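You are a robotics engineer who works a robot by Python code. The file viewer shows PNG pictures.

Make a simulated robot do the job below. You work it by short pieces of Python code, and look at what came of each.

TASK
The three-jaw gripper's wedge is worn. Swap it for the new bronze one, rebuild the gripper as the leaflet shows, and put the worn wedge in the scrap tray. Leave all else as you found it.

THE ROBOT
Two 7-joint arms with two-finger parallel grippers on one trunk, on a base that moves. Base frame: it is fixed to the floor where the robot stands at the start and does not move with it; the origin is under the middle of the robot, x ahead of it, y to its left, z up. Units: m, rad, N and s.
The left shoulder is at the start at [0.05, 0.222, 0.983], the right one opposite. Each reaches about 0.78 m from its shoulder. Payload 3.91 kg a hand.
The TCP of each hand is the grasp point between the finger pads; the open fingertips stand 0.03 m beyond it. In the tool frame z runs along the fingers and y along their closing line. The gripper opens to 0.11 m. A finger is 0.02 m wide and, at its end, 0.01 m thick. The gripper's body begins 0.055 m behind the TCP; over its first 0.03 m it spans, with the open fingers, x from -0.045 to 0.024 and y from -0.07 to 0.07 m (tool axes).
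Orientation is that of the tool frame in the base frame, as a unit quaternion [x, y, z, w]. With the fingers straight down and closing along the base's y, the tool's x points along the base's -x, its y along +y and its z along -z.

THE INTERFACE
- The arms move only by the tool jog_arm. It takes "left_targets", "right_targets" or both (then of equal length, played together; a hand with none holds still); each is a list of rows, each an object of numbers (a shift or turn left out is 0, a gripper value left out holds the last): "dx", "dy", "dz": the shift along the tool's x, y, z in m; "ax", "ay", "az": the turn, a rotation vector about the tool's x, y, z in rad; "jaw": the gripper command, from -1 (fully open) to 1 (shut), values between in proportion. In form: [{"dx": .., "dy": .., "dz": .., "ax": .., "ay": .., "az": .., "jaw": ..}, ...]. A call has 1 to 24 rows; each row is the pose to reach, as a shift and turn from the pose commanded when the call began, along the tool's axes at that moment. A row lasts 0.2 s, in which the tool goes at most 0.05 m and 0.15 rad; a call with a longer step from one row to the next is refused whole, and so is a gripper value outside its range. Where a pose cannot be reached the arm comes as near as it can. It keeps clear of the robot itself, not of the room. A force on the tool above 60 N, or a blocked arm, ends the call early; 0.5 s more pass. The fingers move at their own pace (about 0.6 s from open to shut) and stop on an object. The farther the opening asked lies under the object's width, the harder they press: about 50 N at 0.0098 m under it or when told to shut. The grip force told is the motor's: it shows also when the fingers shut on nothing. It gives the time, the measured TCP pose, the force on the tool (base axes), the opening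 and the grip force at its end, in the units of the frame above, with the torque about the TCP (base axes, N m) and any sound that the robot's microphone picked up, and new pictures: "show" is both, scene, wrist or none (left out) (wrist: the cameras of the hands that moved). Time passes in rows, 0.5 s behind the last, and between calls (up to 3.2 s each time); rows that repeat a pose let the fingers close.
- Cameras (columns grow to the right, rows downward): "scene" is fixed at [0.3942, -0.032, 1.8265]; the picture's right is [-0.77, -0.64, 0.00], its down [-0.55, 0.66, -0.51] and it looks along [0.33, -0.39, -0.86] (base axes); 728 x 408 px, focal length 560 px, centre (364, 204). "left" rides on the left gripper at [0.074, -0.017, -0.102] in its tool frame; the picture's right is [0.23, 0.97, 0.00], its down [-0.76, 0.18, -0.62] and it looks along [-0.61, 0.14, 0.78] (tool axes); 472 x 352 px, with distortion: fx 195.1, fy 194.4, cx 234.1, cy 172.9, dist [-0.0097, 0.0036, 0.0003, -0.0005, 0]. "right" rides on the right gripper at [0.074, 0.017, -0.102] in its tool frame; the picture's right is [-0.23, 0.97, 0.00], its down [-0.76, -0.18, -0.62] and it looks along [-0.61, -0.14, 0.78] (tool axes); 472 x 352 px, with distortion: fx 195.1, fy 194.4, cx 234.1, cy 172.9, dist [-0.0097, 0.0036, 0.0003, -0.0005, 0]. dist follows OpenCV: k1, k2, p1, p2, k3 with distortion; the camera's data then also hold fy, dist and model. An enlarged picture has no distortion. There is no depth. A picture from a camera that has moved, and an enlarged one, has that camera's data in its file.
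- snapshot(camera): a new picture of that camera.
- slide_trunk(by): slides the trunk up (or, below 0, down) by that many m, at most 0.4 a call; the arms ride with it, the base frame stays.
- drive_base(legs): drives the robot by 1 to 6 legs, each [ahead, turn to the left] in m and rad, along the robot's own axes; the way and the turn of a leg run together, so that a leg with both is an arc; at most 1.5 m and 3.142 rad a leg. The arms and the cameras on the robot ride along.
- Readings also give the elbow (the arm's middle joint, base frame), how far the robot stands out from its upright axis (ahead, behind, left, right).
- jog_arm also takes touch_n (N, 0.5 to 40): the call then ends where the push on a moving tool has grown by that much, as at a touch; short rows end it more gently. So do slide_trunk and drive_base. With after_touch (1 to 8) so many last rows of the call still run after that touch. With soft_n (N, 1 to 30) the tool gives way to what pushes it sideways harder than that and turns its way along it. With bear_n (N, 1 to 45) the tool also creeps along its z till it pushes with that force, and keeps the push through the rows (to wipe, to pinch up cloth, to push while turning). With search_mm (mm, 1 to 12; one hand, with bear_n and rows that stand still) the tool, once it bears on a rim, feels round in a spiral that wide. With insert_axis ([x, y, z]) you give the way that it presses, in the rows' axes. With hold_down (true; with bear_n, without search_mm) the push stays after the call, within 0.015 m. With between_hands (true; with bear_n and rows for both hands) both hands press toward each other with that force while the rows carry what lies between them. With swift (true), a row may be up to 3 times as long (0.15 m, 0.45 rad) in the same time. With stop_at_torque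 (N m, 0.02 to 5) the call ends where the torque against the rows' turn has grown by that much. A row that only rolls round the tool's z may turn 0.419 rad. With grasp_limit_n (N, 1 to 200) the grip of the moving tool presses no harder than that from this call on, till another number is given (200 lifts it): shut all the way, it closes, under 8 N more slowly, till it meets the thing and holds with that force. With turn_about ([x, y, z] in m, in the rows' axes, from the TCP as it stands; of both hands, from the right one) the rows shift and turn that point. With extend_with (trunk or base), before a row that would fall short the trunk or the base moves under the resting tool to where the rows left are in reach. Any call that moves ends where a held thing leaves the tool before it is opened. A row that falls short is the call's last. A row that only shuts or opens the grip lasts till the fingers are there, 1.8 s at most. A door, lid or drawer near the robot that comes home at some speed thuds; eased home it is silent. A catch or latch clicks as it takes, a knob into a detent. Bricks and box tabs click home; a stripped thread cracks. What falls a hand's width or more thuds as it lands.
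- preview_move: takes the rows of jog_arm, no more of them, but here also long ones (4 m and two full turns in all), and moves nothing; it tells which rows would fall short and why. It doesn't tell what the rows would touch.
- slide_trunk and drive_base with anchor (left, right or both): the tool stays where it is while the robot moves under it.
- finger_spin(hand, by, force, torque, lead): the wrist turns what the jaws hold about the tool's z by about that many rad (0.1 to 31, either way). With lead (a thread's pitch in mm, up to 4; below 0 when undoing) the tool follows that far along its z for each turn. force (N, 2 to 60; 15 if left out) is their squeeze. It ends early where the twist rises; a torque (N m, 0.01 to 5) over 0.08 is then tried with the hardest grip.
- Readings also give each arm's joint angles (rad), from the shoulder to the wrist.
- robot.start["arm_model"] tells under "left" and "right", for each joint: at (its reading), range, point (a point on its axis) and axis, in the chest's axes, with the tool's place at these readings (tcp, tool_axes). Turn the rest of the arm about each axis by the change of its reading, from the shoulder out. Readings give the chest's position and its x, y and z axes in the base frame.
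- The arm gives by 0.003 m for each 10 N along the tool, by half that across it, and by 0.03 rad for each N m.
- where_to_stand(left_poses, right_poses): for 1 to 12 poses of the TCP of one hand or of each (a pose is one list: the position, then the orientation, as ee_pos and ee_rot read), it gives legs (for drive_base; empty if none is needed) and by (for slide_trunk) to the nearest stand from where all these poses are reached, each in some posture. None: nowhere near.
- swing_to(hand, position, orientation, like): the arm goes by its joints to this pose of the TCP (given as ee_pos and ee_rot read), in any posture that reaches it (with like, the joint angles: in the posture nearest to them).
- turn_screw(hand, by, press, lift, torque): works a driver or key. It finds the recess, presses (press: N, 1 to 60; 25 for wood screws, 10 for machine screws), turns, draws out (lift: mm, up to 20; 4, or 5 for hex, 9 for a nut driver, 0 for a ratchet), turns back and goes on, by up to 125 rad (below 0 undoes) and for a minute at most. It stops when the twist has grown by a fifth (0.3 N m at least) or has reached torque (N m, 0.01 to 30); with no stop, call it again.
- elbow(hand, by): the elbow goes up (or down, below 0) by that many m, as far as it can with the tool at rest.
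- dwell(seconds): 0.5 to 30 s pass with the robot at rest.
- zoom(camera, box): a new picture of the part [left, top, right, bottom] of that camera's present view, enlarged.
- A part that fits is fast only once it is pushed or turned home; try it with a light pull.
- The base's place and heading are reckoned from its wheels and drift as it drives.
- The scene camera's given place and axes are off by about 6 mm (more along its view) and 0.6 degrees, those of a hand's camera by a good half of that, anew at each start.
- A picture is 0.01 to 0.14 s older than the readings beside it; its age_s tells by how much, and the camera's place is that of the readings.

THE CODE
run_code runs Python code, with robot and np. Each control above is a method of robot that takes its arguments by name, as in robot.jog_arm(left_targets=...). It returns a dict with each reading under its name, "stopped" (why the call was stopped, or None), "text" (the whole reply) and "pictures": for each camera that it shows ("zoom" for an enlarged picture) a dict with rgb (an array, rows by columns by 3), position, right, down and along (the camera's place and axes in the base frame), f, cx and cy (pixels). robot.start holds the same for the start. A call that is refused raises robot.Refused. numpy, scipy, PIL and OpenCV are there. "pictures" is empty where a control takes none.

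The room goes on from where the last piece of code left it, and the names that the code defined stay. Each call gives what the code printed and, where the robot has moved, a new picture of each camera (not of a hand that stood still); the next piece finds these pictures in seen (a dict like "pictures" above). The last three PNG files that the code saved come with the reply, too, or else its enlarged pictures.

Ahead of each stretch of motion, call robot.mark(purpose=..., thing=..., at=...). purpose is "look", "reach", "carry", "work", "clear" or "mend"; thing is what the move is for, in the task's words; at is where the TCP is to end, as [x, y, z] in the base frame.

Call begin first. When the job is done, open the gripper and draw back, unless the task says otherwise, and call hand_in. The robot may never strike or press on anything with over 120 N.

Request:
begin()

```text
The code runs in /workdir/runs/start0.
time: 0.0
left_ee_pos: [0.3408, -0.0115, 1.0721]
left_ee_rot: [-0.001, 1.0, 0.0, 0.0]
left_wrist_force: [-0.2, -0.2, -0.2]
left_wrist_torque: [0.0, 0.0, 0.02]
left_finger_gap: 0.1099
left_grip_force: 0.1
left_joint angles: [2.068, 0.136, -1.213, 1.443, -1.086, 2.011, -1.632]
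left_elbow: [0.3082, 0.2456, 1.1315]
right_ee_pos: [0.3068, -0.3502, 1.1061]
right_ee_rot: [0.001, 1.0, 0.0, 0.0]
right_wrist_force: [0.5, 0.5, -0.1]
right_wrist_torque: [0.01, 0.0, 0.04]
right_finger_gap: 0.11
right_grip_force: 0.0
right_joint angles: [-0.037, 2.199, 0.649, 1.655, -0.819, 1.993, -2.66]
right_elbow: [0.0733, -0.4571, 1.1683]
trunk travel left (down, up): [-0.225, 0.257]
robot x, y, heading: [0.0016, -0.002, -0.003]
stands out: [0.388, 0.293, 0.309, 0.528]
chest position: [-0.0007, -0.0016, 0.9824]
chest axes: [[1.0, 0.0, 0.0], [0.0, 1.0, 0.0], [0.0, 0.0, 1.0]]
at 0 s; pictures: scene, right, left
```

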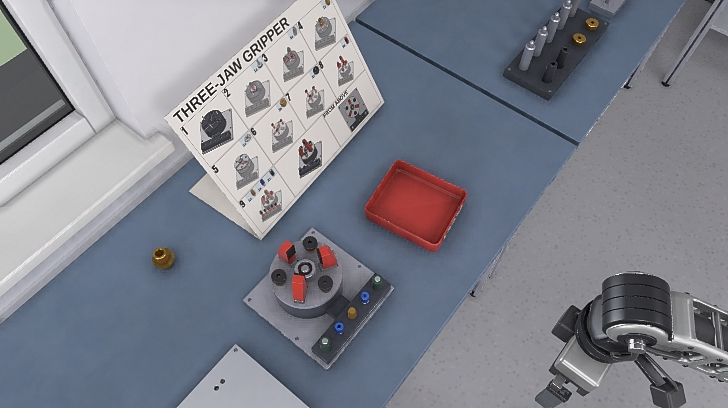

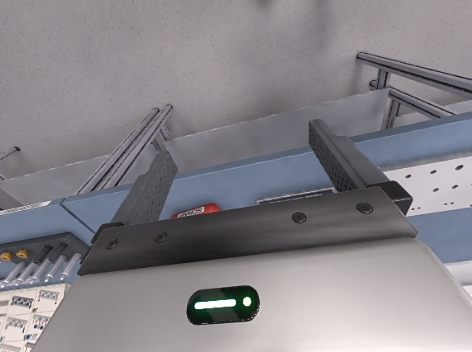

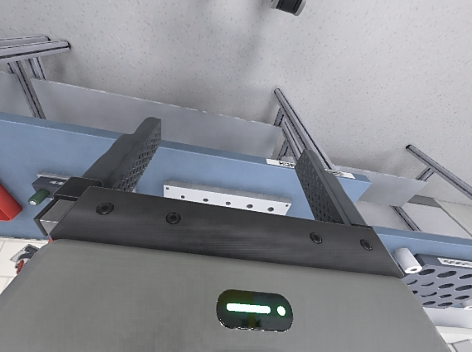

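```python
from PIL import Image
import cv2
def sv(name, rgb): Image.fromarray(np.asarray(rgb).astype(np.uint8)).save(name)
r=robot.zoom(camera="scene", box=[160,0,400,240])
print(r['text']); z=r['pictures']['zoom']; print(z['rgb'].shape, {k:v for k,v in z.items() if k!='rgb'})
sv('a.png',z['rgb'])
r=robot.zoom(camera="scene", box=[235,220,405,375]); sv('b.png',r['pictures']['zoom']['rgb'])
r=robot.zoom(camera="scene", box=[130,230,200,290]); sv('c.png',r['pictures']['zoom']['rgb'])
print(robot.start.keys()); print(robot.start['arm_model'])
print({k:v for k,v in robot.start['pictures']['scene'].items() if k!='rgb'})
```

```text
1.70 times; it has an f, cx and cy of its own
(408, 728, 3) {'position': array([ 0.3942, -0.032 ,  1.8265]), 'right': array([-0.7663, -0.6424,  0.    ]), 'down': array([-0.5532,  0.6599, -0.5085]), 'along': array([ 0.3267, -0.3897, -0.8611]), 'f': 952.8, 'cx': 506.8, 'cy': 346.8, 'age_s': 0.084}
dict_keys(['stopped', 'text', 'time', 'left_ee_pos', 'left_ee_rot', 'left_wrist_force', 'left_wrist_torque', 'left_finger_gap', 'left_grip_force', 'left_joint angles', 'left_elbow', 'right_ee_pos', 'right_ee_rot', 'right_wrist_force', 'right_wrist_torque', 'right_finger_gap', 'right_grip_force', 'right_joint angles', 'right_elbow', 'trunk travel left (down, up)', 'robot x, y, heading', 'stands out', 'chest position', 'chest axes', 'pictures', 'arm_model'])
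{'left': {'at': [2.06822, 0.13614, -1.213, 1.44409, -1.08507, 2.00992, -1.63136], 'range': [[-1.15192, 2.96706], [-0.40143, 2.56563], [-2.56563, 2.56563], [0.03491, 2.51327], [-2.86234, 2.86234], [-2.00713, 2.00713], [-3.00197, 3.00197]], 'point': [[0.05, 0.1578, 0.0], [0.05, 0.2222, 0.0], [0.1277, 0.2344, 0.0422], [0.308, 0.2441, 0.148], [0.3305, 0.1658, 0.1957], [0.3413, -0.0111, 0.2789], [0.3413, -0.0111, 0.2239]], 'axis': [[0.0, -1.0, 0.0], [-0.4771, 0.0, 0.8788], [-0.8707, -0.1357, -0.4727], [0.4887, -0.347, -0.8005], [-0.055, 0.9034, -0.4252], [0.9982, 0.0607, -0.0002], [0.0002, 0.0, 1.0]], 'slides': [False, False, False, False, False, False, False], 'tcp': [0.3412, -0.0111, 0.0889], 'tool_axes': [[-1.0, -0.0001, 0.0002], [-0.0001, 1.0, 0.0], [-0.0002, 0.0, -1.0]]}, 'right': {'at': [-0.03665, 2.19964, 0.64996, 1.6544, -0.81786, 1.99247, -2.65953], 'range': [[-1.15192, 2.96706], [-0.40143, 2.56563], [-2.56563, 2.56563], [0.03491, 2.51327], [-2.86234, 2.86234], [-2.00713, 2.00713], [-3.00197, 3.00197]], 'point': [[0.05, -0.1578, 0.0], [0.05, -0.2222, 0.0], [0.0519, -0.2944, 0.0525], [0.0727, -0.4558, 0.1841], [0.149, -0.4324, 0.2343], [0.3074, -0.3497, 0.3145], [0.3074, -0.3497, 0.2595]], 'axis': [[0.0, -1.0, 0.0], [-0.9993, 0.0, 0.0367], [0.0216, -0.8087, 0.5878], [-0.5811, 0.4683, 0.6656], [0.8089, 0.4222, 0.4092], [-0.4626, 0.8866, -0.0003], [0.0001, -0.0003, -1.0]], 'slides': [False, False, False, False, False, False, False], 'tcp': [0.3075, -0.3498, 0.1245], 'tool_axes': [[-1.0, 0.0012, -0.0001], [0.0012, 1.0, -0.0003], [0.0001, -0.0003, -1.0]]}}
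{'position': array([ 0.3942, -0.032 ,  1.8265]), 'right': array([-0.7663, -0.6424,  0.    ]), 'down': array([-0.5532,  0.6599, -0.5085]), 'along': array([ 0.3267, -0.3897, -0.8611]), 'f': 560.5, 'cx': 364.0, 'cy': 204.0, 'age_s': 0.084}
at 0 s; pictures: a.png, b.png, c.png
```

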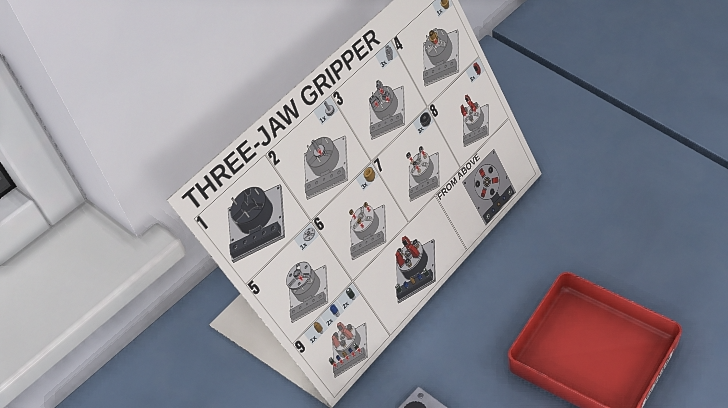

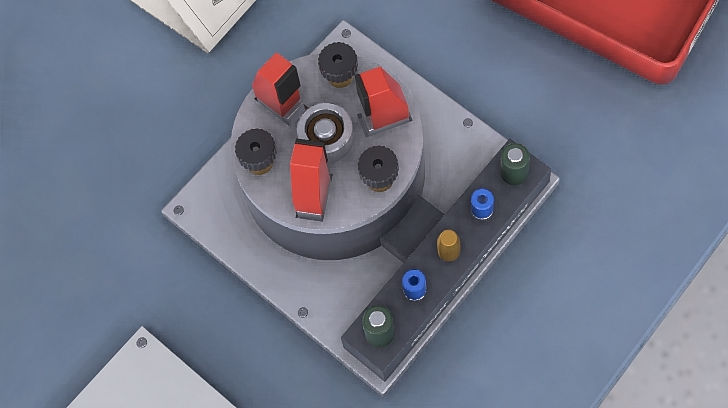

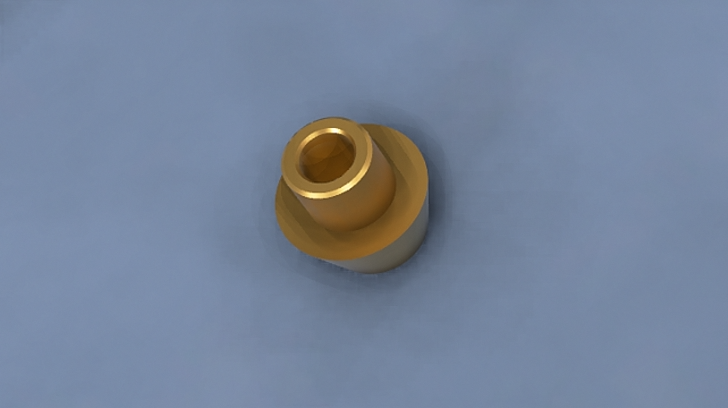

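```python
S=robot.start['pictures']['scene']
def mosaic(box, cam="scene", k=6, W=728,H=408):
    x0,y0,x1,y1=box
    out=np.zeros((int((y1-y0)*k),int((x1-x0)*k),3),np.uint8)
    w=W/k; h=H/k
    base=robot.snapshot(camera=cam)['pictures'][cam]
    nx=int(np.ceil((x1-x0)/(w-4))); ny=int(np.ceil((y1-y0)/(h-4)))
    for i in range(nx):
        for j in range(ny):
            l=min(x0+i*(w-4),W-w-1); t=min(y0+j*(h-4),H-h-1)
            z=robot.zoom(camera=cam,box=[l,t,l+w,t+h])['pictures']['zoom']
            s=base['f']/z['f']
            # zoom px -> base px
            M=np.array([[s*k,0,(base['cx']-z['cx']*s-x0)*k],[0,s*k,(base['cy']-z['cy']*s-y0)*k]])
            wv=cv2.warpAffine(z['rgb'],M,(out.shape[1],out.shape[0]),flags=cv2.INTER_CUBIC)
            m=cv2.warpAffine(np.ones(z['rgb'].shape[:2],np.uint8),M,(out.shape[1],out.shape[0]),flags=cv2.INTER_NEAREST)
            m=cv2.erode(m,np.ones((5,5),np.uint8))
            out[m>0]=wv[m>0]
    return out
L=mosaic([155,0,395,245])
sv('L.png',L)
print(L.shape)
```

```text
(1470, 1440, 3)
at 0 s; pictures: L.png
```

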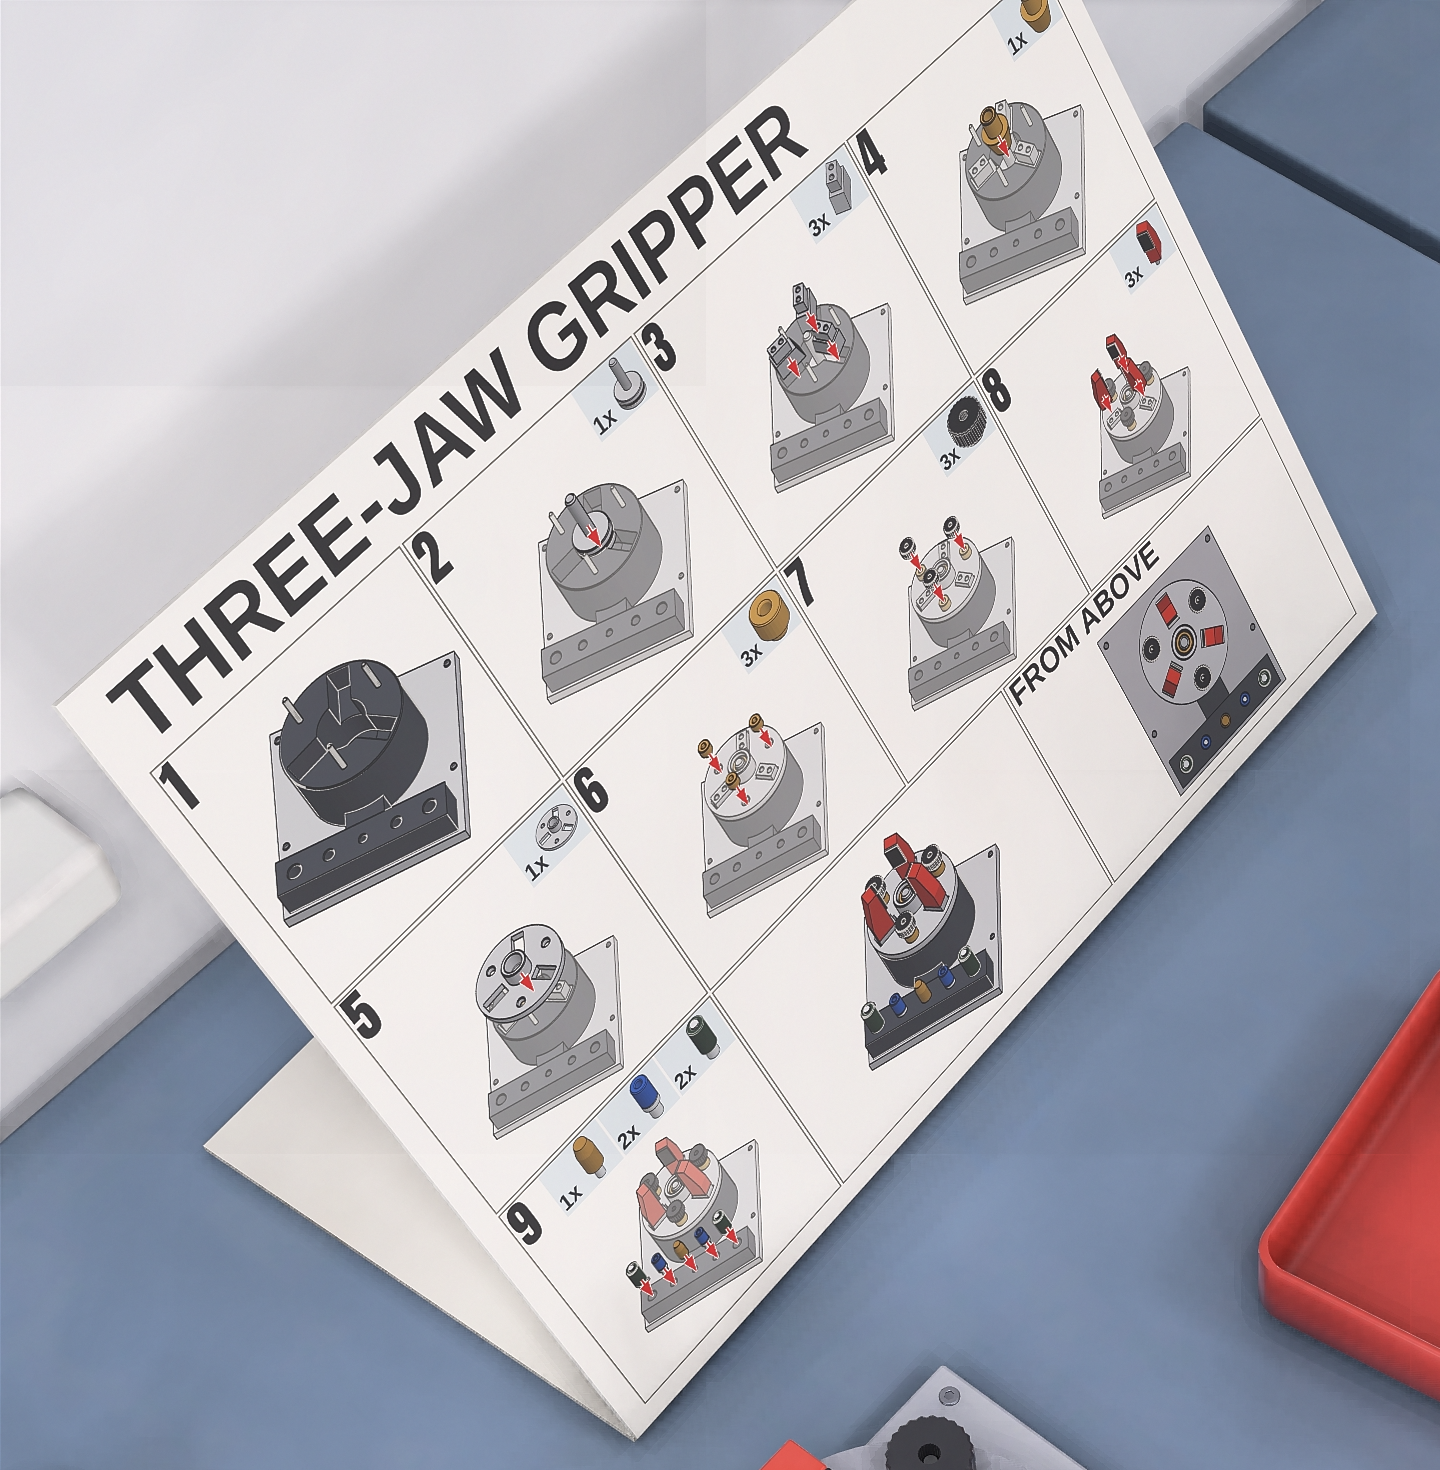

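```python
# corners of the leaflet in mosaic
tl=np.array([55,705.]); bl=np.array([637,1441.]); br=np.array([1377,613.])
def inter(p1,p2,p3,p4):
    a=np.cross(np.r_[p1,1],np.r_[p2,1]); b=np.cross(np.r_[p3,1],np.r_[p4,1]); c=np.cross(a,b); return c[:2]/c[2]
tr=inter(tl,np.array([853,0.]),br,np.array([1082,0.]))
Hh=cv2.getPerspectiveTransform(np.float32([tl,tr,br,bl]),np.float32([[0,0],[2800,0],[2800,2000],[0,2000]]))
R=cv2.warpPerspective(L,Hh,(2800,2000),flags=cv2.INTER_CUBIC)
sv('R1.png',R[250:1400,0:1400]); sv('R2.png',R[250:1400,1400:2800]); sv('R3.png',cv2.resize(R[1350:2000],None,fx=0.7,fy=0.7,interpolation=cv2.INTER_AREA))
```

```text
at 0 s; pictures: R1.png, R2.png, R3.png
```

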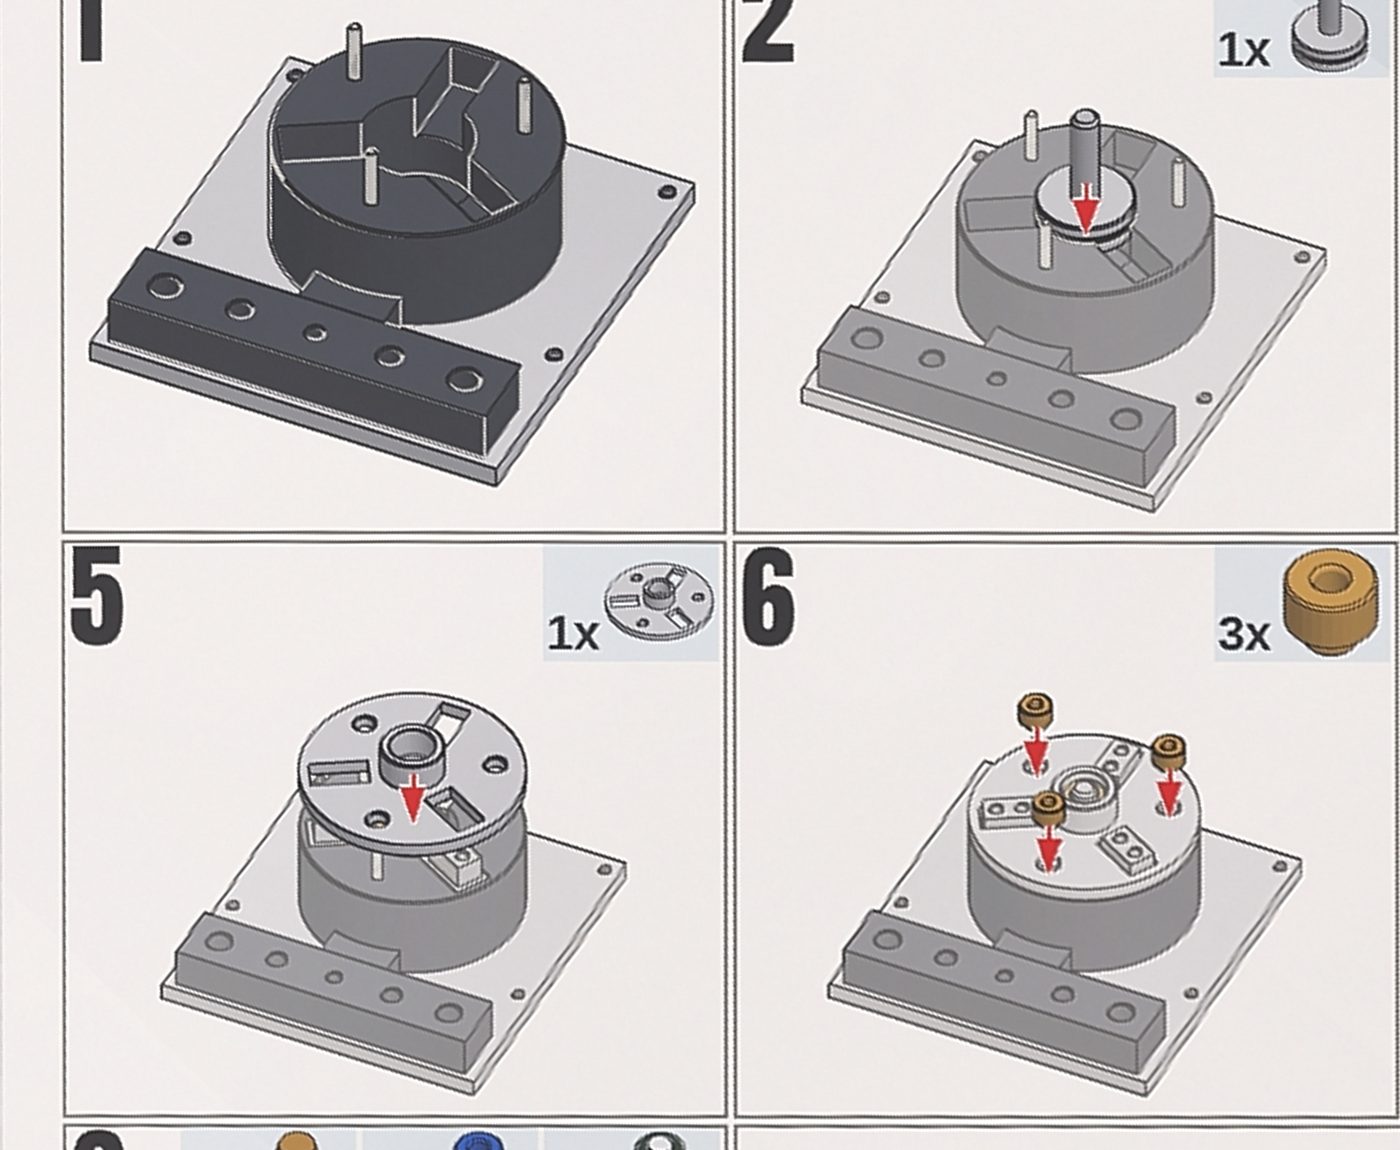

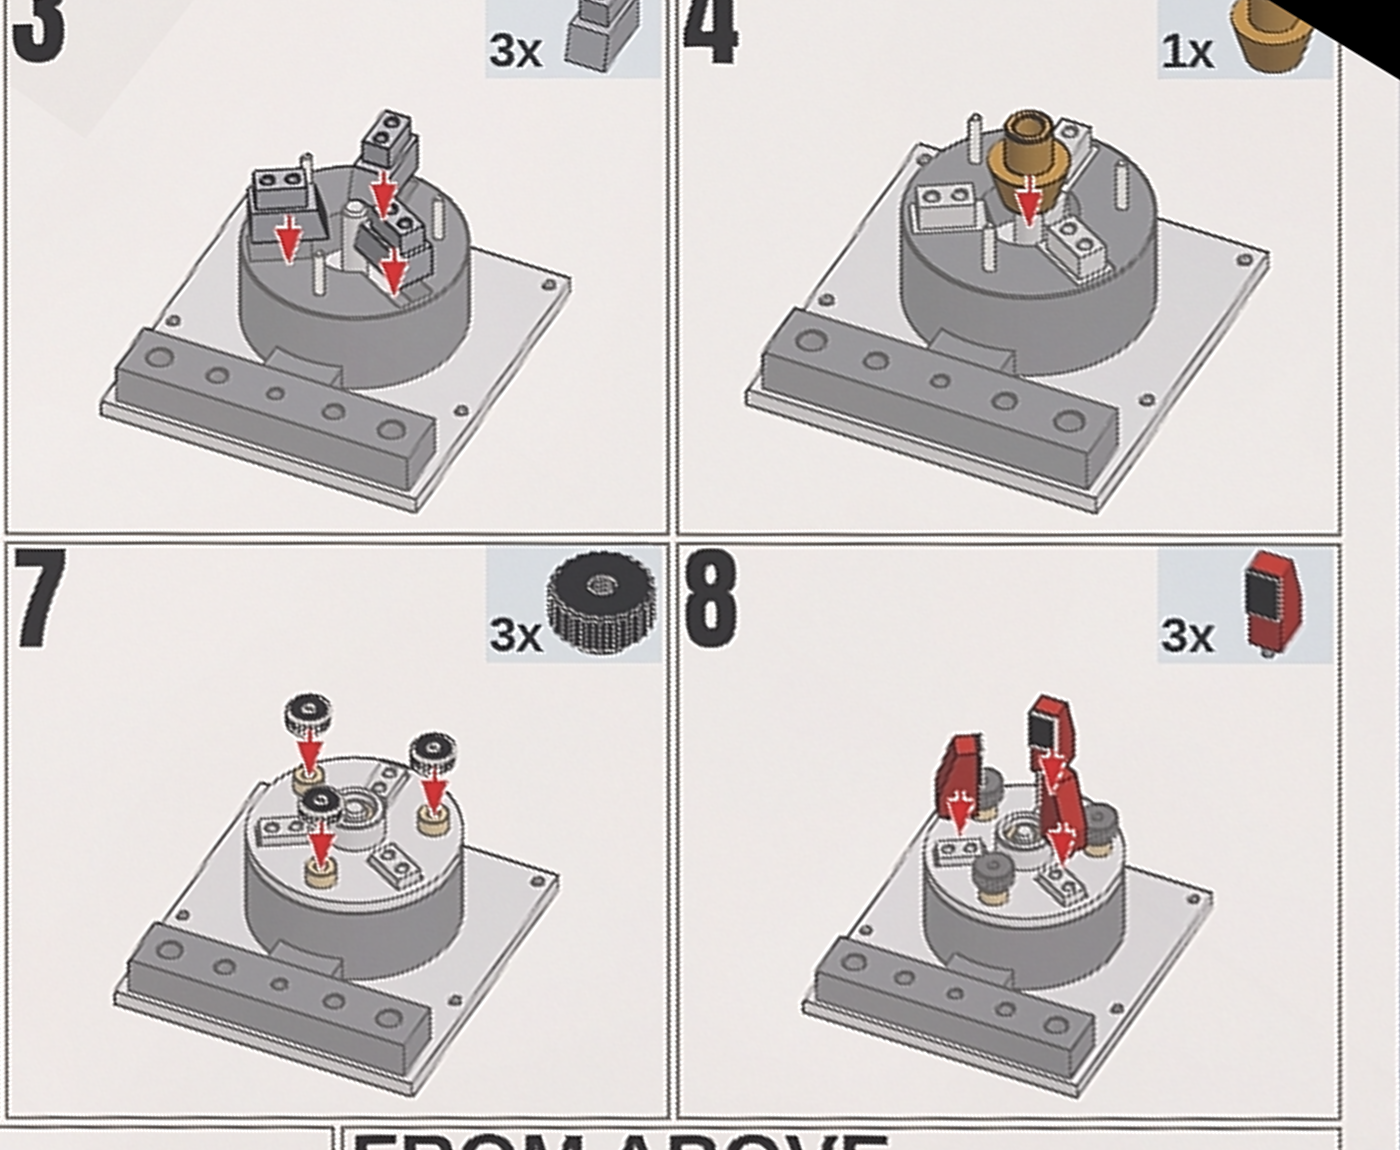

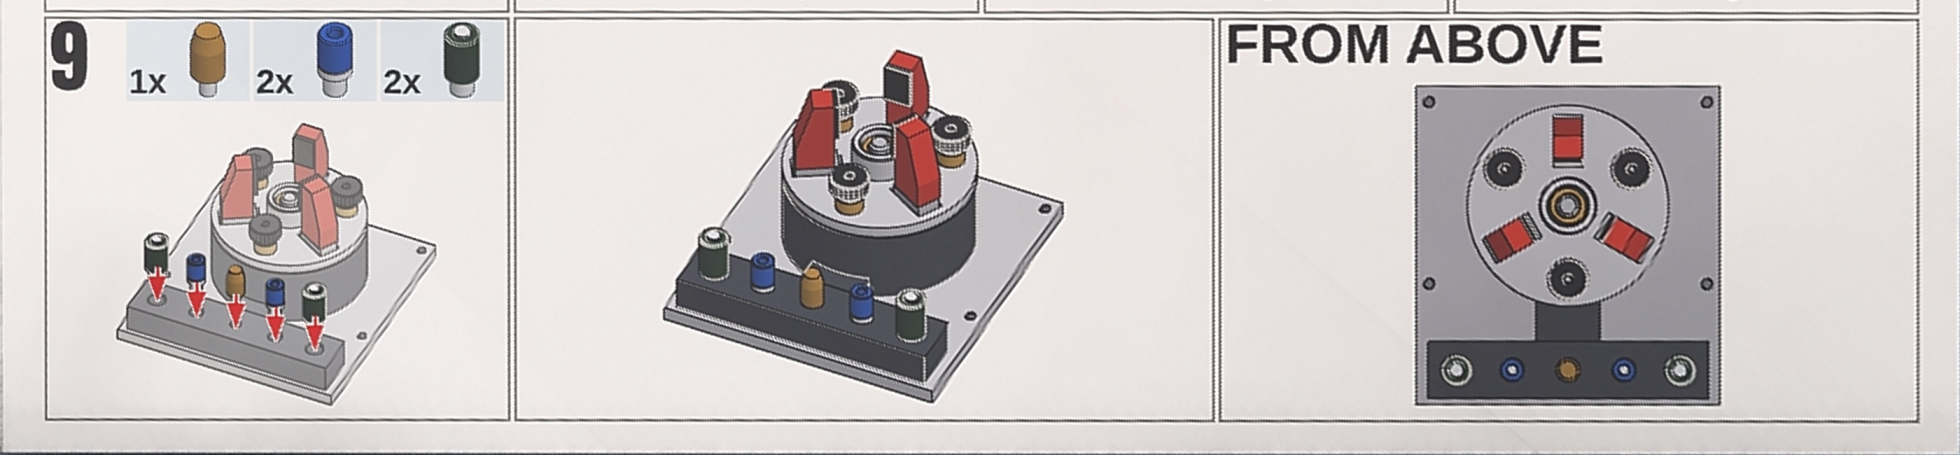

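```python
G=mosaic([235,220,405,375]); sv('G.png',G)
P=mosaic([160,335,320,407]); sv('P.png',P)
r=robot.zoom(camera="left", box=[140,150,320,250]); sv('c.png',r['pictures']['zoom']['rgb'])
```

```text
at 0 s; pictures: G.png, P.png, c.png
```

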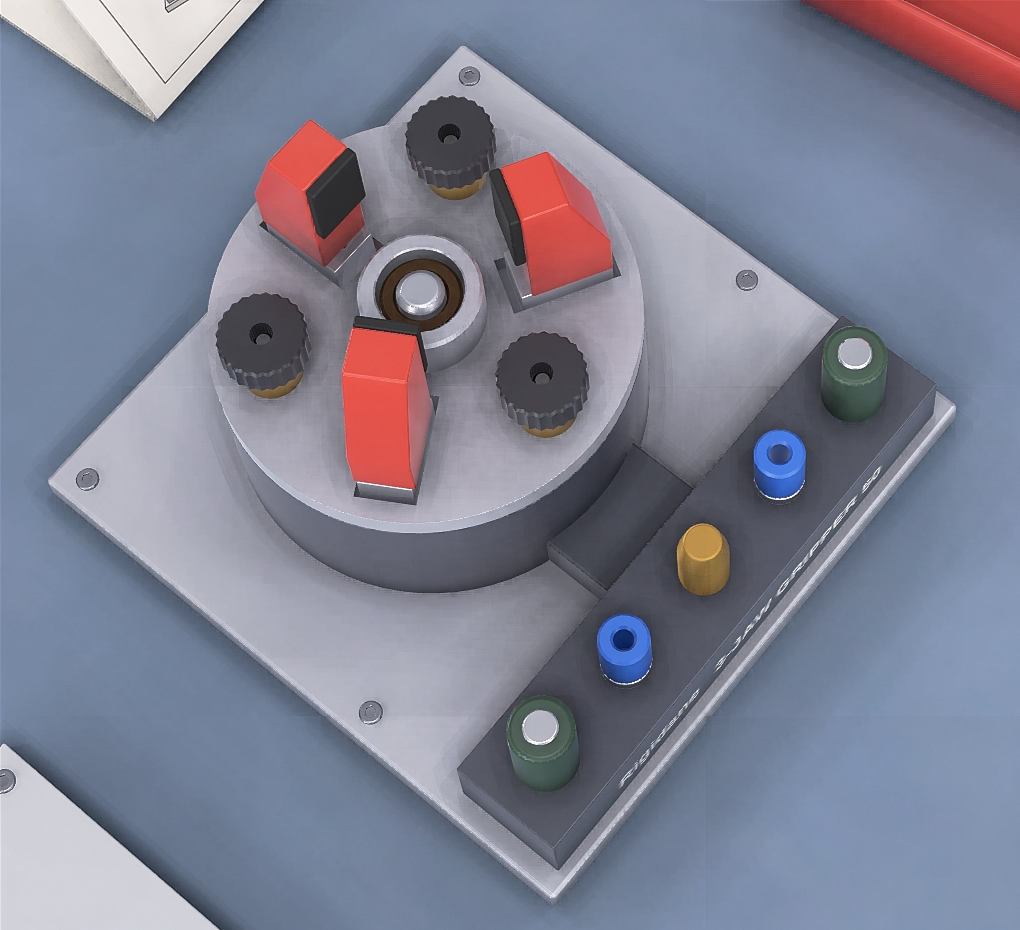

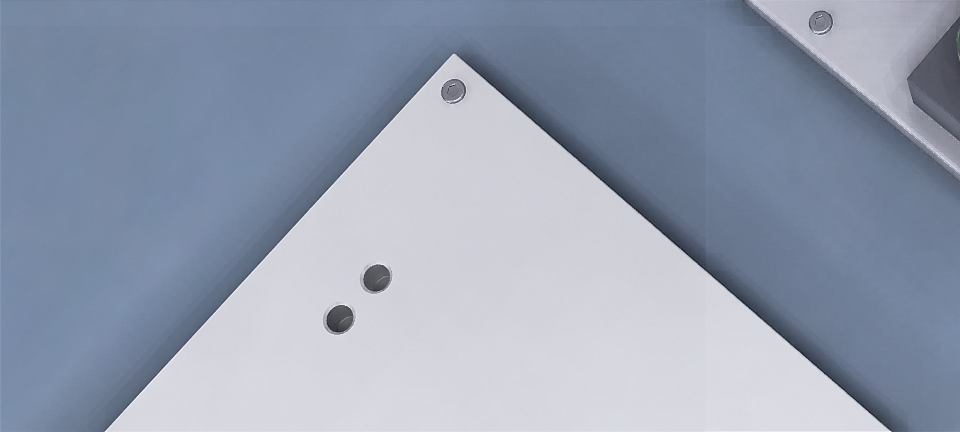

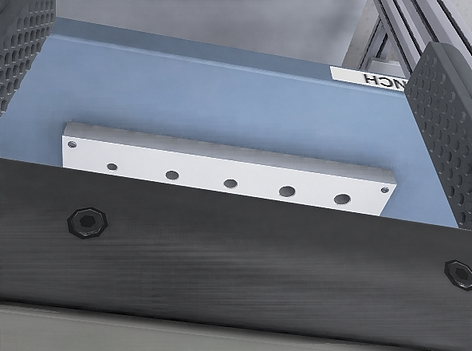

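```python
def cam(p): return {k:(np.array(v) if hasattr(v,'__len__') and not isinstance(v,str) else v) for k,v in p.items() if k!='rgb'}
def ray(c,u,v):
    if 'dist' in c and c.get('dist') is not None:
        K=np.array([[c['f'],0,c['cx']],[0,c.get('fy',c['f']),c['cy']],[0,0,1.]])
        x,y=cv2.undistortPoints(np.array([[[u,v]]],float),K,np.array(c['dist'],float))[0,0]
    else: x=(u-c['cx'])/c['f']; y=(v-c['cy'])/c['f']
    d=np.array(c['along'])+x*np.array(c['right'])+y*np.array(c['down'])
    return np.array(c['position']), d/np.linalg.norm(d)
def atz(c,u,v,z):
    o,d=ray(c,u,v); return o+d*(z-o[2])/d[2]
def proj(c,P):
    P=np.atleast_2d(P)-np.array(c['position'])
    X=P@np.array(c['right']);Y=P@np.array(c['down']);Z=P@np.array(c['along'])
    x=X/Z;y=Y/Z
    if c.get('dist') is not None:
        k1,k2,p1,p2,k3=c['dist']; r2=x*x+y*y; g=1+k1*r2+k2*r2**2+k3*r2**3
        x,y=x*g+2*p1*x*y+p2*(r2+2*x*x), y*g+p1*(r2+2*y*y)+2*p2*x*y
    return np.stack([c['cx']+c['f']*x,c['cy']+c.get('fy',c['f'])*y],-1).squeeze()
def tri(rays):
    A=np.zeros((3,3));b=np.zeros(3)
    for o,d in rays:
        M=np.eye(3)-np.outer(d,d);A+=M;b+=M@o
    p=np.linalg.solve(A,b)
    return p,[float(np.linalg.norm(np.cross(p-o,d))) for o,d in rays]
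for k in ['left','right']: print(cam(robot.start['pictures'][k]))
r=robot.zoom(camera="left", box=[0,150,100,275]); ZL=r['pictures']['zoom']; sv('a.png',cv2.resize(ZL['rgb'],None,fx=2,fy=2,interpolation=cv2.INTER_CUBIC)); print(cam(ZL))
r=robot.zoom(camera="right", box=[150,150,350,250]); ZR=r['pictures']['zoom']; sv('b.png',cv2.resize(ZR['rgb'],None,fx=2,fy=2,interpolation=cv2.INTER_CUBIC)); print(cam(ZR))
r=robot.zoom(camera="right", box=[0,190,130,352]); ZR2=r['pictures']['zoom']; sv('c.png',cv2.resize(ZR2['rgb'],None,fx=2,fy=2,interpolation=cv2.INTER_CUBIC)); print(cam(ZR2))
```

```text
{'position': array([ 0.2678, -0.03  ,  1.1739]), 'right': array([-2.281e-01,  9.736e-01, -1.000e-04]), 'down': array([0.7618, 0.1786, 0.6228]), 'along': array([ 0.6063,  0.1421, -0.7825]), 'f': 195.1, 'cx': 234.1, 'cy': 172.9, 'fy': 194.4, 'dist': array([-0.0097,  0.0036,  0.0003, -0.0005,  0.    ]), 'model': 'radial', 'age_s': 0.03}
{'position': array([ 0.2328, -0.3322,  1.2087]), 'right': array([ 2.276e-01,  9.738e-01, -3.000e-04]), 'down': array([ 0.7595, -0.1773,  0.6258]), 'along': array([ 0.6094, -0.1427, -0.78  ]), 'f': 195.1, 'cx': 234.1, 'cy': 172.9, 'fy': 194.4, 'dist': array([-0.0097,  0.0036,  0.0003, -0.0005,  0.    ]), 'model': 'radial', 'age_s': 0.03}
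{'position': array([ 0.2678, -0.03  ,  1.1739]), 'right': array([-2.281e-01,  9.736e-01, -1.000e-04]), 'down': array([0.7618, 0.1786, 0.6228]), 'along': array([ 0.6063,  0.1421, -0.7825]), 'f': 542.7, 'cx': 684.0, 'cy': 64.4, 'age_s': 0.03}
{'position': array([ 0.2328, -0.3322,  1.2087]), 'right': array([ 2.276e-01,  9.738e-01, -3.000e-04]), 'down': array([ 0.7595, -0.1773,  0.6258]), 'along': array([ 0.6094, -0.1427, -0.78  ]), 'f': 458.8, 'cx': 198.0, 'cy': 111.1, 'age_s': 0.03}
{'position': array([ 0.2328, -0.3322,  1.2087]), 'right': array([ 2.276e-01,  9.738e-01, -3.000e-04]), 'down': array([ 0.7595, -0.1773,  0.6258]), 'along': array([ 0.6094, -0.1427, -0.78  ]), 'f': 418.8, 'cx': 527.8, 'cy': -37.0, 'age_s': 0.03}
at 0 s; pictures: a.png, b.png, c.png
```

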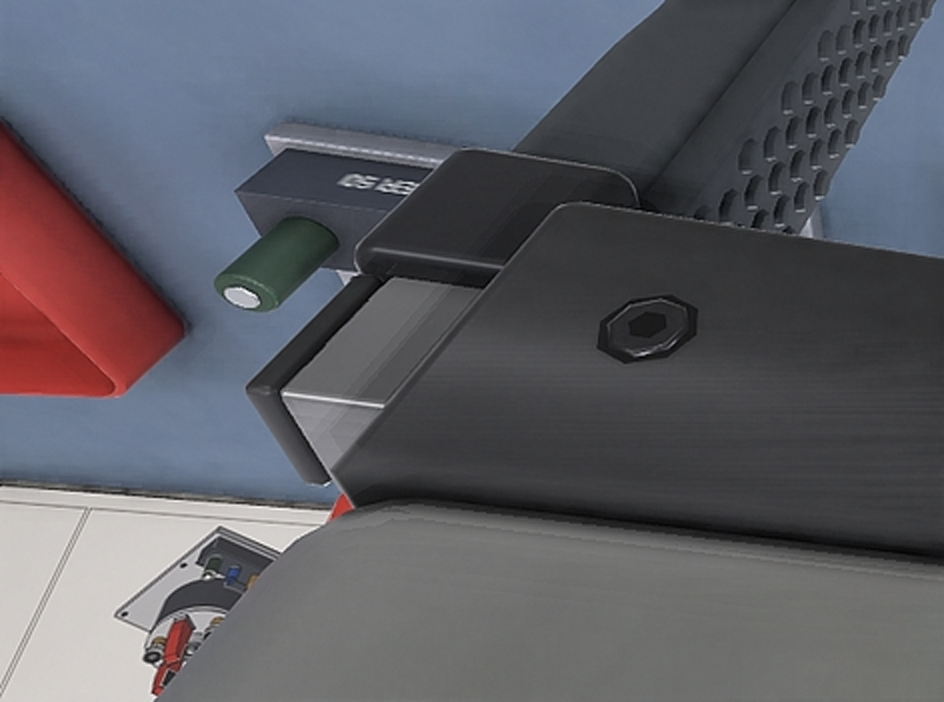

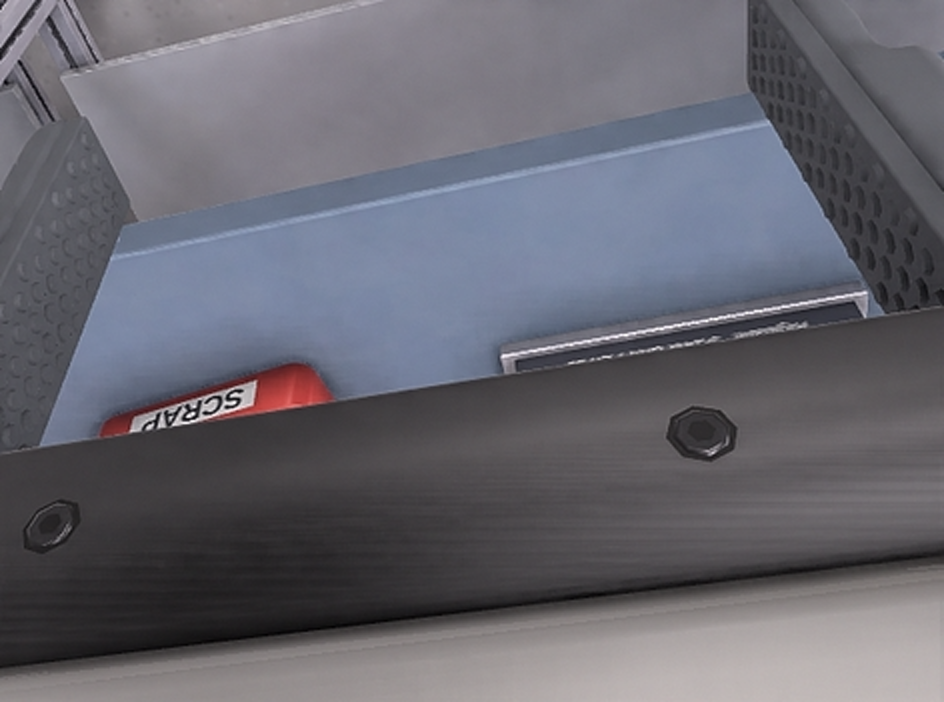

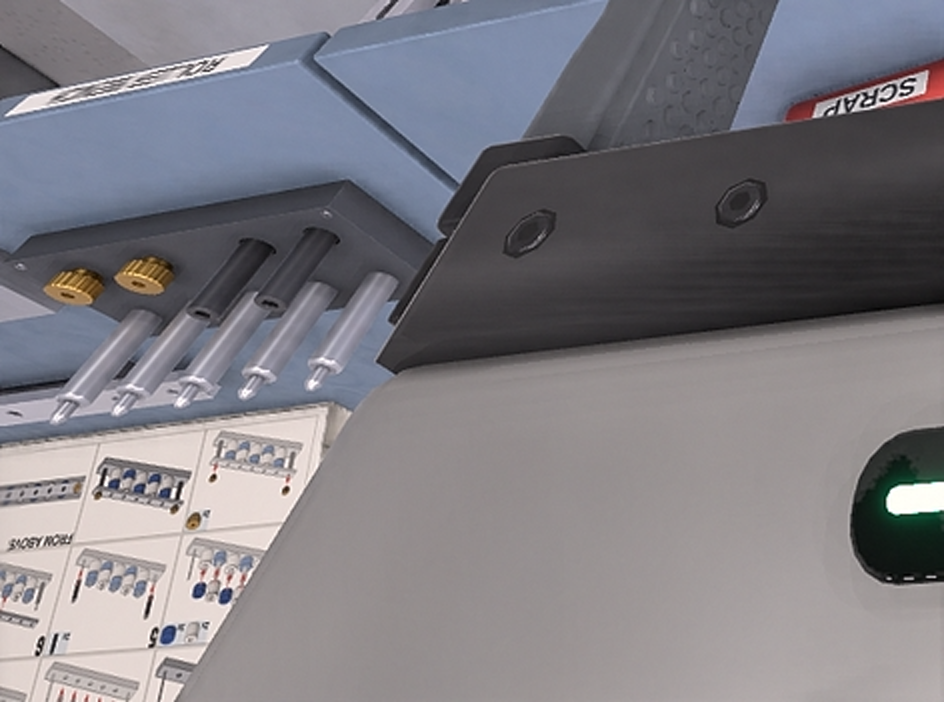

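```python
def g2s(u,v): return 235+u/6,220+v/6
p,e=tri([ray(S,*g2s(855,353)),ray(ZL,242/2,296/2)]); print('green top',p,e)
p,e=tri([ray(S,*g2s(955,406)),ray(ZL,265/2,135/2),ray(ZR,501/2,356/2)]); print('corner R',p,e)
p,e=tri([ray(S,*g2s(553,897)),ray(ZR,867/2,295/2)]); print('corner L',p,e)
p,e=tri([ray(S,*g2s(936,385)),ray(ZL,234/2,190/2)]); print('manifold top corner',p,e)
for z in [0.76,0.77,0.78]:
    print(z)
    for n,uv in dict(c1=(553,897),c2=(955,406),c3=(461,45),c4=(48,483)).items(): print(n,atz(S,*g2s(*uv),z).round(4))
```

```text
green top [ 0.62308548 -0.34124679  0.91984905] [0.00023807941800182977, 0.00023807941800160561]
corner R [ 0.60049111 -0.3626541   0.86868096] [0.0024047475260337518, 0.0017521442376609352, 0.002324130797124289]
corner L [ 0.59513822 -0.17513952  0.87288858] [0.0009645024331001704, 0.0009645024331002703]
manifold top corner [ 0.60563188 -0.3593395   0.88943899] [6.389995044390162e-05, 6.389995044370793e-05]
0.76
c1 [ 0.6196 -0.193   0.76  ]
c2 [ 0.6251 -0.4028  0.76  ]
c3 [ 0.8472 -0.3973  0.76  ]
c4 [ 0.8404 -0.1865  0.76  ]
0.77
c1 [ 0.6175 -0.1915  0.77  ]
c2 [ 0.623  -0.3993  0.77  ]
c3 [ 0.843  -0.3939  0.77  ]
c4 [ 0.8362 -0.185   0.77  ]
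0.78
c1 [ 0.6154 -0.19    0.78  ]
c2 [ 0.6208 -0.3958  0.78  ]
c3 [ 0.8387 -0.3904  0.78  ]
c4 [ 0.832  -0.1836  0.78  ]
at 0 s; pictures: none, as the robot has not moved
```

```python
z=0.870
C={n:atz(S,*g2s(*uv),z) for n,uv in dict(c1=(553,897),c2=(955,406),c3=(461,45),c4=(48,483)).items()}
for n in C: print(n,C[n].round(4))
print([np.linalg.norm(C[a]-C[b]).round(4) for a,b in [('c1','c2'),('c2','c3'),('c3','c4'),('c4','c1')]])
# circle of body foot
def fitcirc(P):
    P=np.array(P)[:,:2];A=np.c_[2*P,np.ones(len(P))];b=(P**2).sum(1);s=np.linalg.lstsq(A,b,rcond=None)[0];r=np.sqrt(s[2]+s[0]**2+s[1]**2)
    return s[:2].round(4),r.round(4),(np.linalg.norm(P-s[:2],axis=1)-r).std().round(5)
print('foot',fitcirc([atz(S,*g2s(*uv),z) for uv in [(250,497),(300,553),(370,585),(440,593),(500,584),(548,563),(645,425)]]))
for zz in [0.91,0.92,0.925,0.93]:
    print(zz,'cover',fitcirc([atz(S,*g2s(*uv),zz) for uv in [(208,320),(230,408),(300,487),(425,523),(540,495),(620,410),(644,320),(620,230),(365,132),(245,207)]]))
for zz in [0.94,0.95,0.96]:
    print(zz,[atz(S,*g2s(*uv),zz).round(4) for uv in [(450,134),(261,335),(541,372)]], 'boss',atz(S,*g2s(420,293),zz).round(4))
print('wedge',atz(S,165,261,0.86),'tray',[atz(S,u,v,0.89).round(3) for u,v in [(398,159),(467,192),(436,247),(364,208)]])
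print('rack',atz(S,160+454/6,335+54/6,0.875),atz(S,160+376/6,335+278/6,0.875),atz(S,160+339/6,335+318/6,0.875))
print('leaflet',atz(S,261,240,0.86),atz(S,384.5,102,0.86),atz(S,189,191,0.86))
print('edge',atz(S,578,145,0.86),atz(S,385,407,0.86))
LP=robot.start['pictures']['left']
print([atz(LP,u,v,0.875).round(3) for u,v in [(164,186),(290,204),(182,197),(205,200),(227,203),(249,206),(270,209)]])
```

```text
c1 [ 0.5963 -0.1764  0.87  ]
c2 [ 0.6013 -0.3645  0.87  ]
c3 [ 0.8005 -0.3596  0.87  ]
c4 [ 0.7944 -0.1705  0.87  ]
[np.float64(0.1882), np.float64(0.1993), np.float64(0.1892), np.float64(0.1981)]
foot (array([ 0.7246, -0.2674]), np.float64(0.0641), np.float64(0.0004))
0.91 cover (array([ 0.73 , -0.273]), np.float64(0.0644), np.float64(0.0012))
0.92 cover (array([ 0.7263, -0.2703]), np.float64(0.0637), np.float64(0.00119))
0.925 cover (array([ 0.7245, -0.269 ]), np.float64(0.0633), np.float64(0.00118))
0.93 cover (array([ 0.7226, -0.2677]), np.float64(0.063), np.float64(0.00118))
0.94 [array([ 0.7531, -0.3117,  0.94  ]), array([ 0.7509, -0.2302,  0.94  ]), array([ 0.6823, -0.273 ,  0.94  ])] boss [ 0.7251 -0.2688  0.94  ]
0.95 [array([ 0.749 , -0.3086,  0.95  ]), array([ 0.7469, -0.228 ,  0.95  ]), array([ 0.679 , -0.2703,  0.95  ])] boss [ 0.7214 -0.2661  0.95  ]
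0.96 [array([ 0.745 , -0.3054,  0.96  ]), array([ 0.7428, -0.2258,  0.96  ]), array([ 0.6758, -0.2676,  0.96  ])] boss [ 0.7176 -0.2635  0.96  ]
wedge [ 0.968618   -0.13207268  0.86      ] tray [array([ 0.765, -0.582,  0.89 ]), array([ 0.612, -0.607,  0.89 ]), array([ 0.588, -0.471,  0.89 ]), array([ 0.744, -0.449,  0.89 ])]
rack [ 0.74469102 -0.10690466  0.875     ] [ 0.71531688 -0.04962745  0.875     ] [ 0.71514092 -0.0357175   0.875     ]
leaflet [ 0.86134549 -0.27992446  0.86      ] [ 0.89639238 -0.70262725  0.86      ] [ 1.05285124 -0.26464401  0.86      ]
edge [ 0.50473206 -0.87506145  0.86      ] [ 0.48447605 -0.19359838  0.86      ]
[array([ 0.566, -0.109,  0.875]), array([0.558, 0.167, 0.875]), array([ 0.591, -0.071,  0.875]), array([ 0.589, -0.021,  0.875]), array([0.587, 0.029, 0.875]), array([0.585, 0.079, 0.875]), array([0.584, 0.129, 0.875])]
at 0 s; pictures: none, as the robot has not moved
```

```python
from scipy.spatial.transform import Rotation as Rot
RP=robot.start['pictures']['right']
r=robot.zoom(camera="left", box=[200,60,472,260]); Z1=r['pictures']['zoom']; sv('a.png',cv2.resize(Z1['rgb'],None,fx=2,fy=2,interpolation=cv2.INTER_CUBIC))
r=robot.zoom(camera="right", box=[260,30,472,190]); Z2=r['pictures']['zoom']; sv('b.png',cv2.resize(Z2['rgb'],None,fx=2,fy=2,interpolation=cv2.INTER_CUBIC))
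r=robot.zoom(camera="left", box=[0,0,200,150]); Z3=r['pictures']['zoom']; sv('c.png',cv2.resize(Z3['rgb'],None,fx=2,fy=2,interpolation=cv2.INTER_CUBIC))
def Rdown(yaw): # yaw about base z from the nominal
    return Rot.from_euler('z',yaw)*Rot.from_quat([0,1,0,0])
def pose(p,yaw): return list(map(float,p))+list(map(float,Rdown(yaw).as_quat()))
import inspect
print([m for m in dir(robot) if not m.startswith('_')])
print(robot.where_to_stand(right_poses=[pose([0.76,-0.31,0.95],0),pose([0.76,-0.23,0.95],0),pose([0.68,-0.53,0.95],0),pose([0.72,-0.03,0.92],0)])['text'])
print(robot.where_to_stand(left_poses=[pose([0.965,-0.13,0.90],0)])['text'])
print(robot.where_to_stand(right_poses=[pose([0.965,-0.13,0.90],0)])['text'])
```

```text
['Refused', 'start']
legs: [[0.0, -0.244], [0.3092, 0.0], [0.0, 0.244]]
by: 0.0
legs: [[0.3, 0.0], [0.0, -1.571]]
by: 0.0
legs: [[0.0, -0.244], [0.3092, 0.0], [0.0, 1.815]]
by: 0.0
at 0 s; pictures: scene, a.png, b.png, c.png
```

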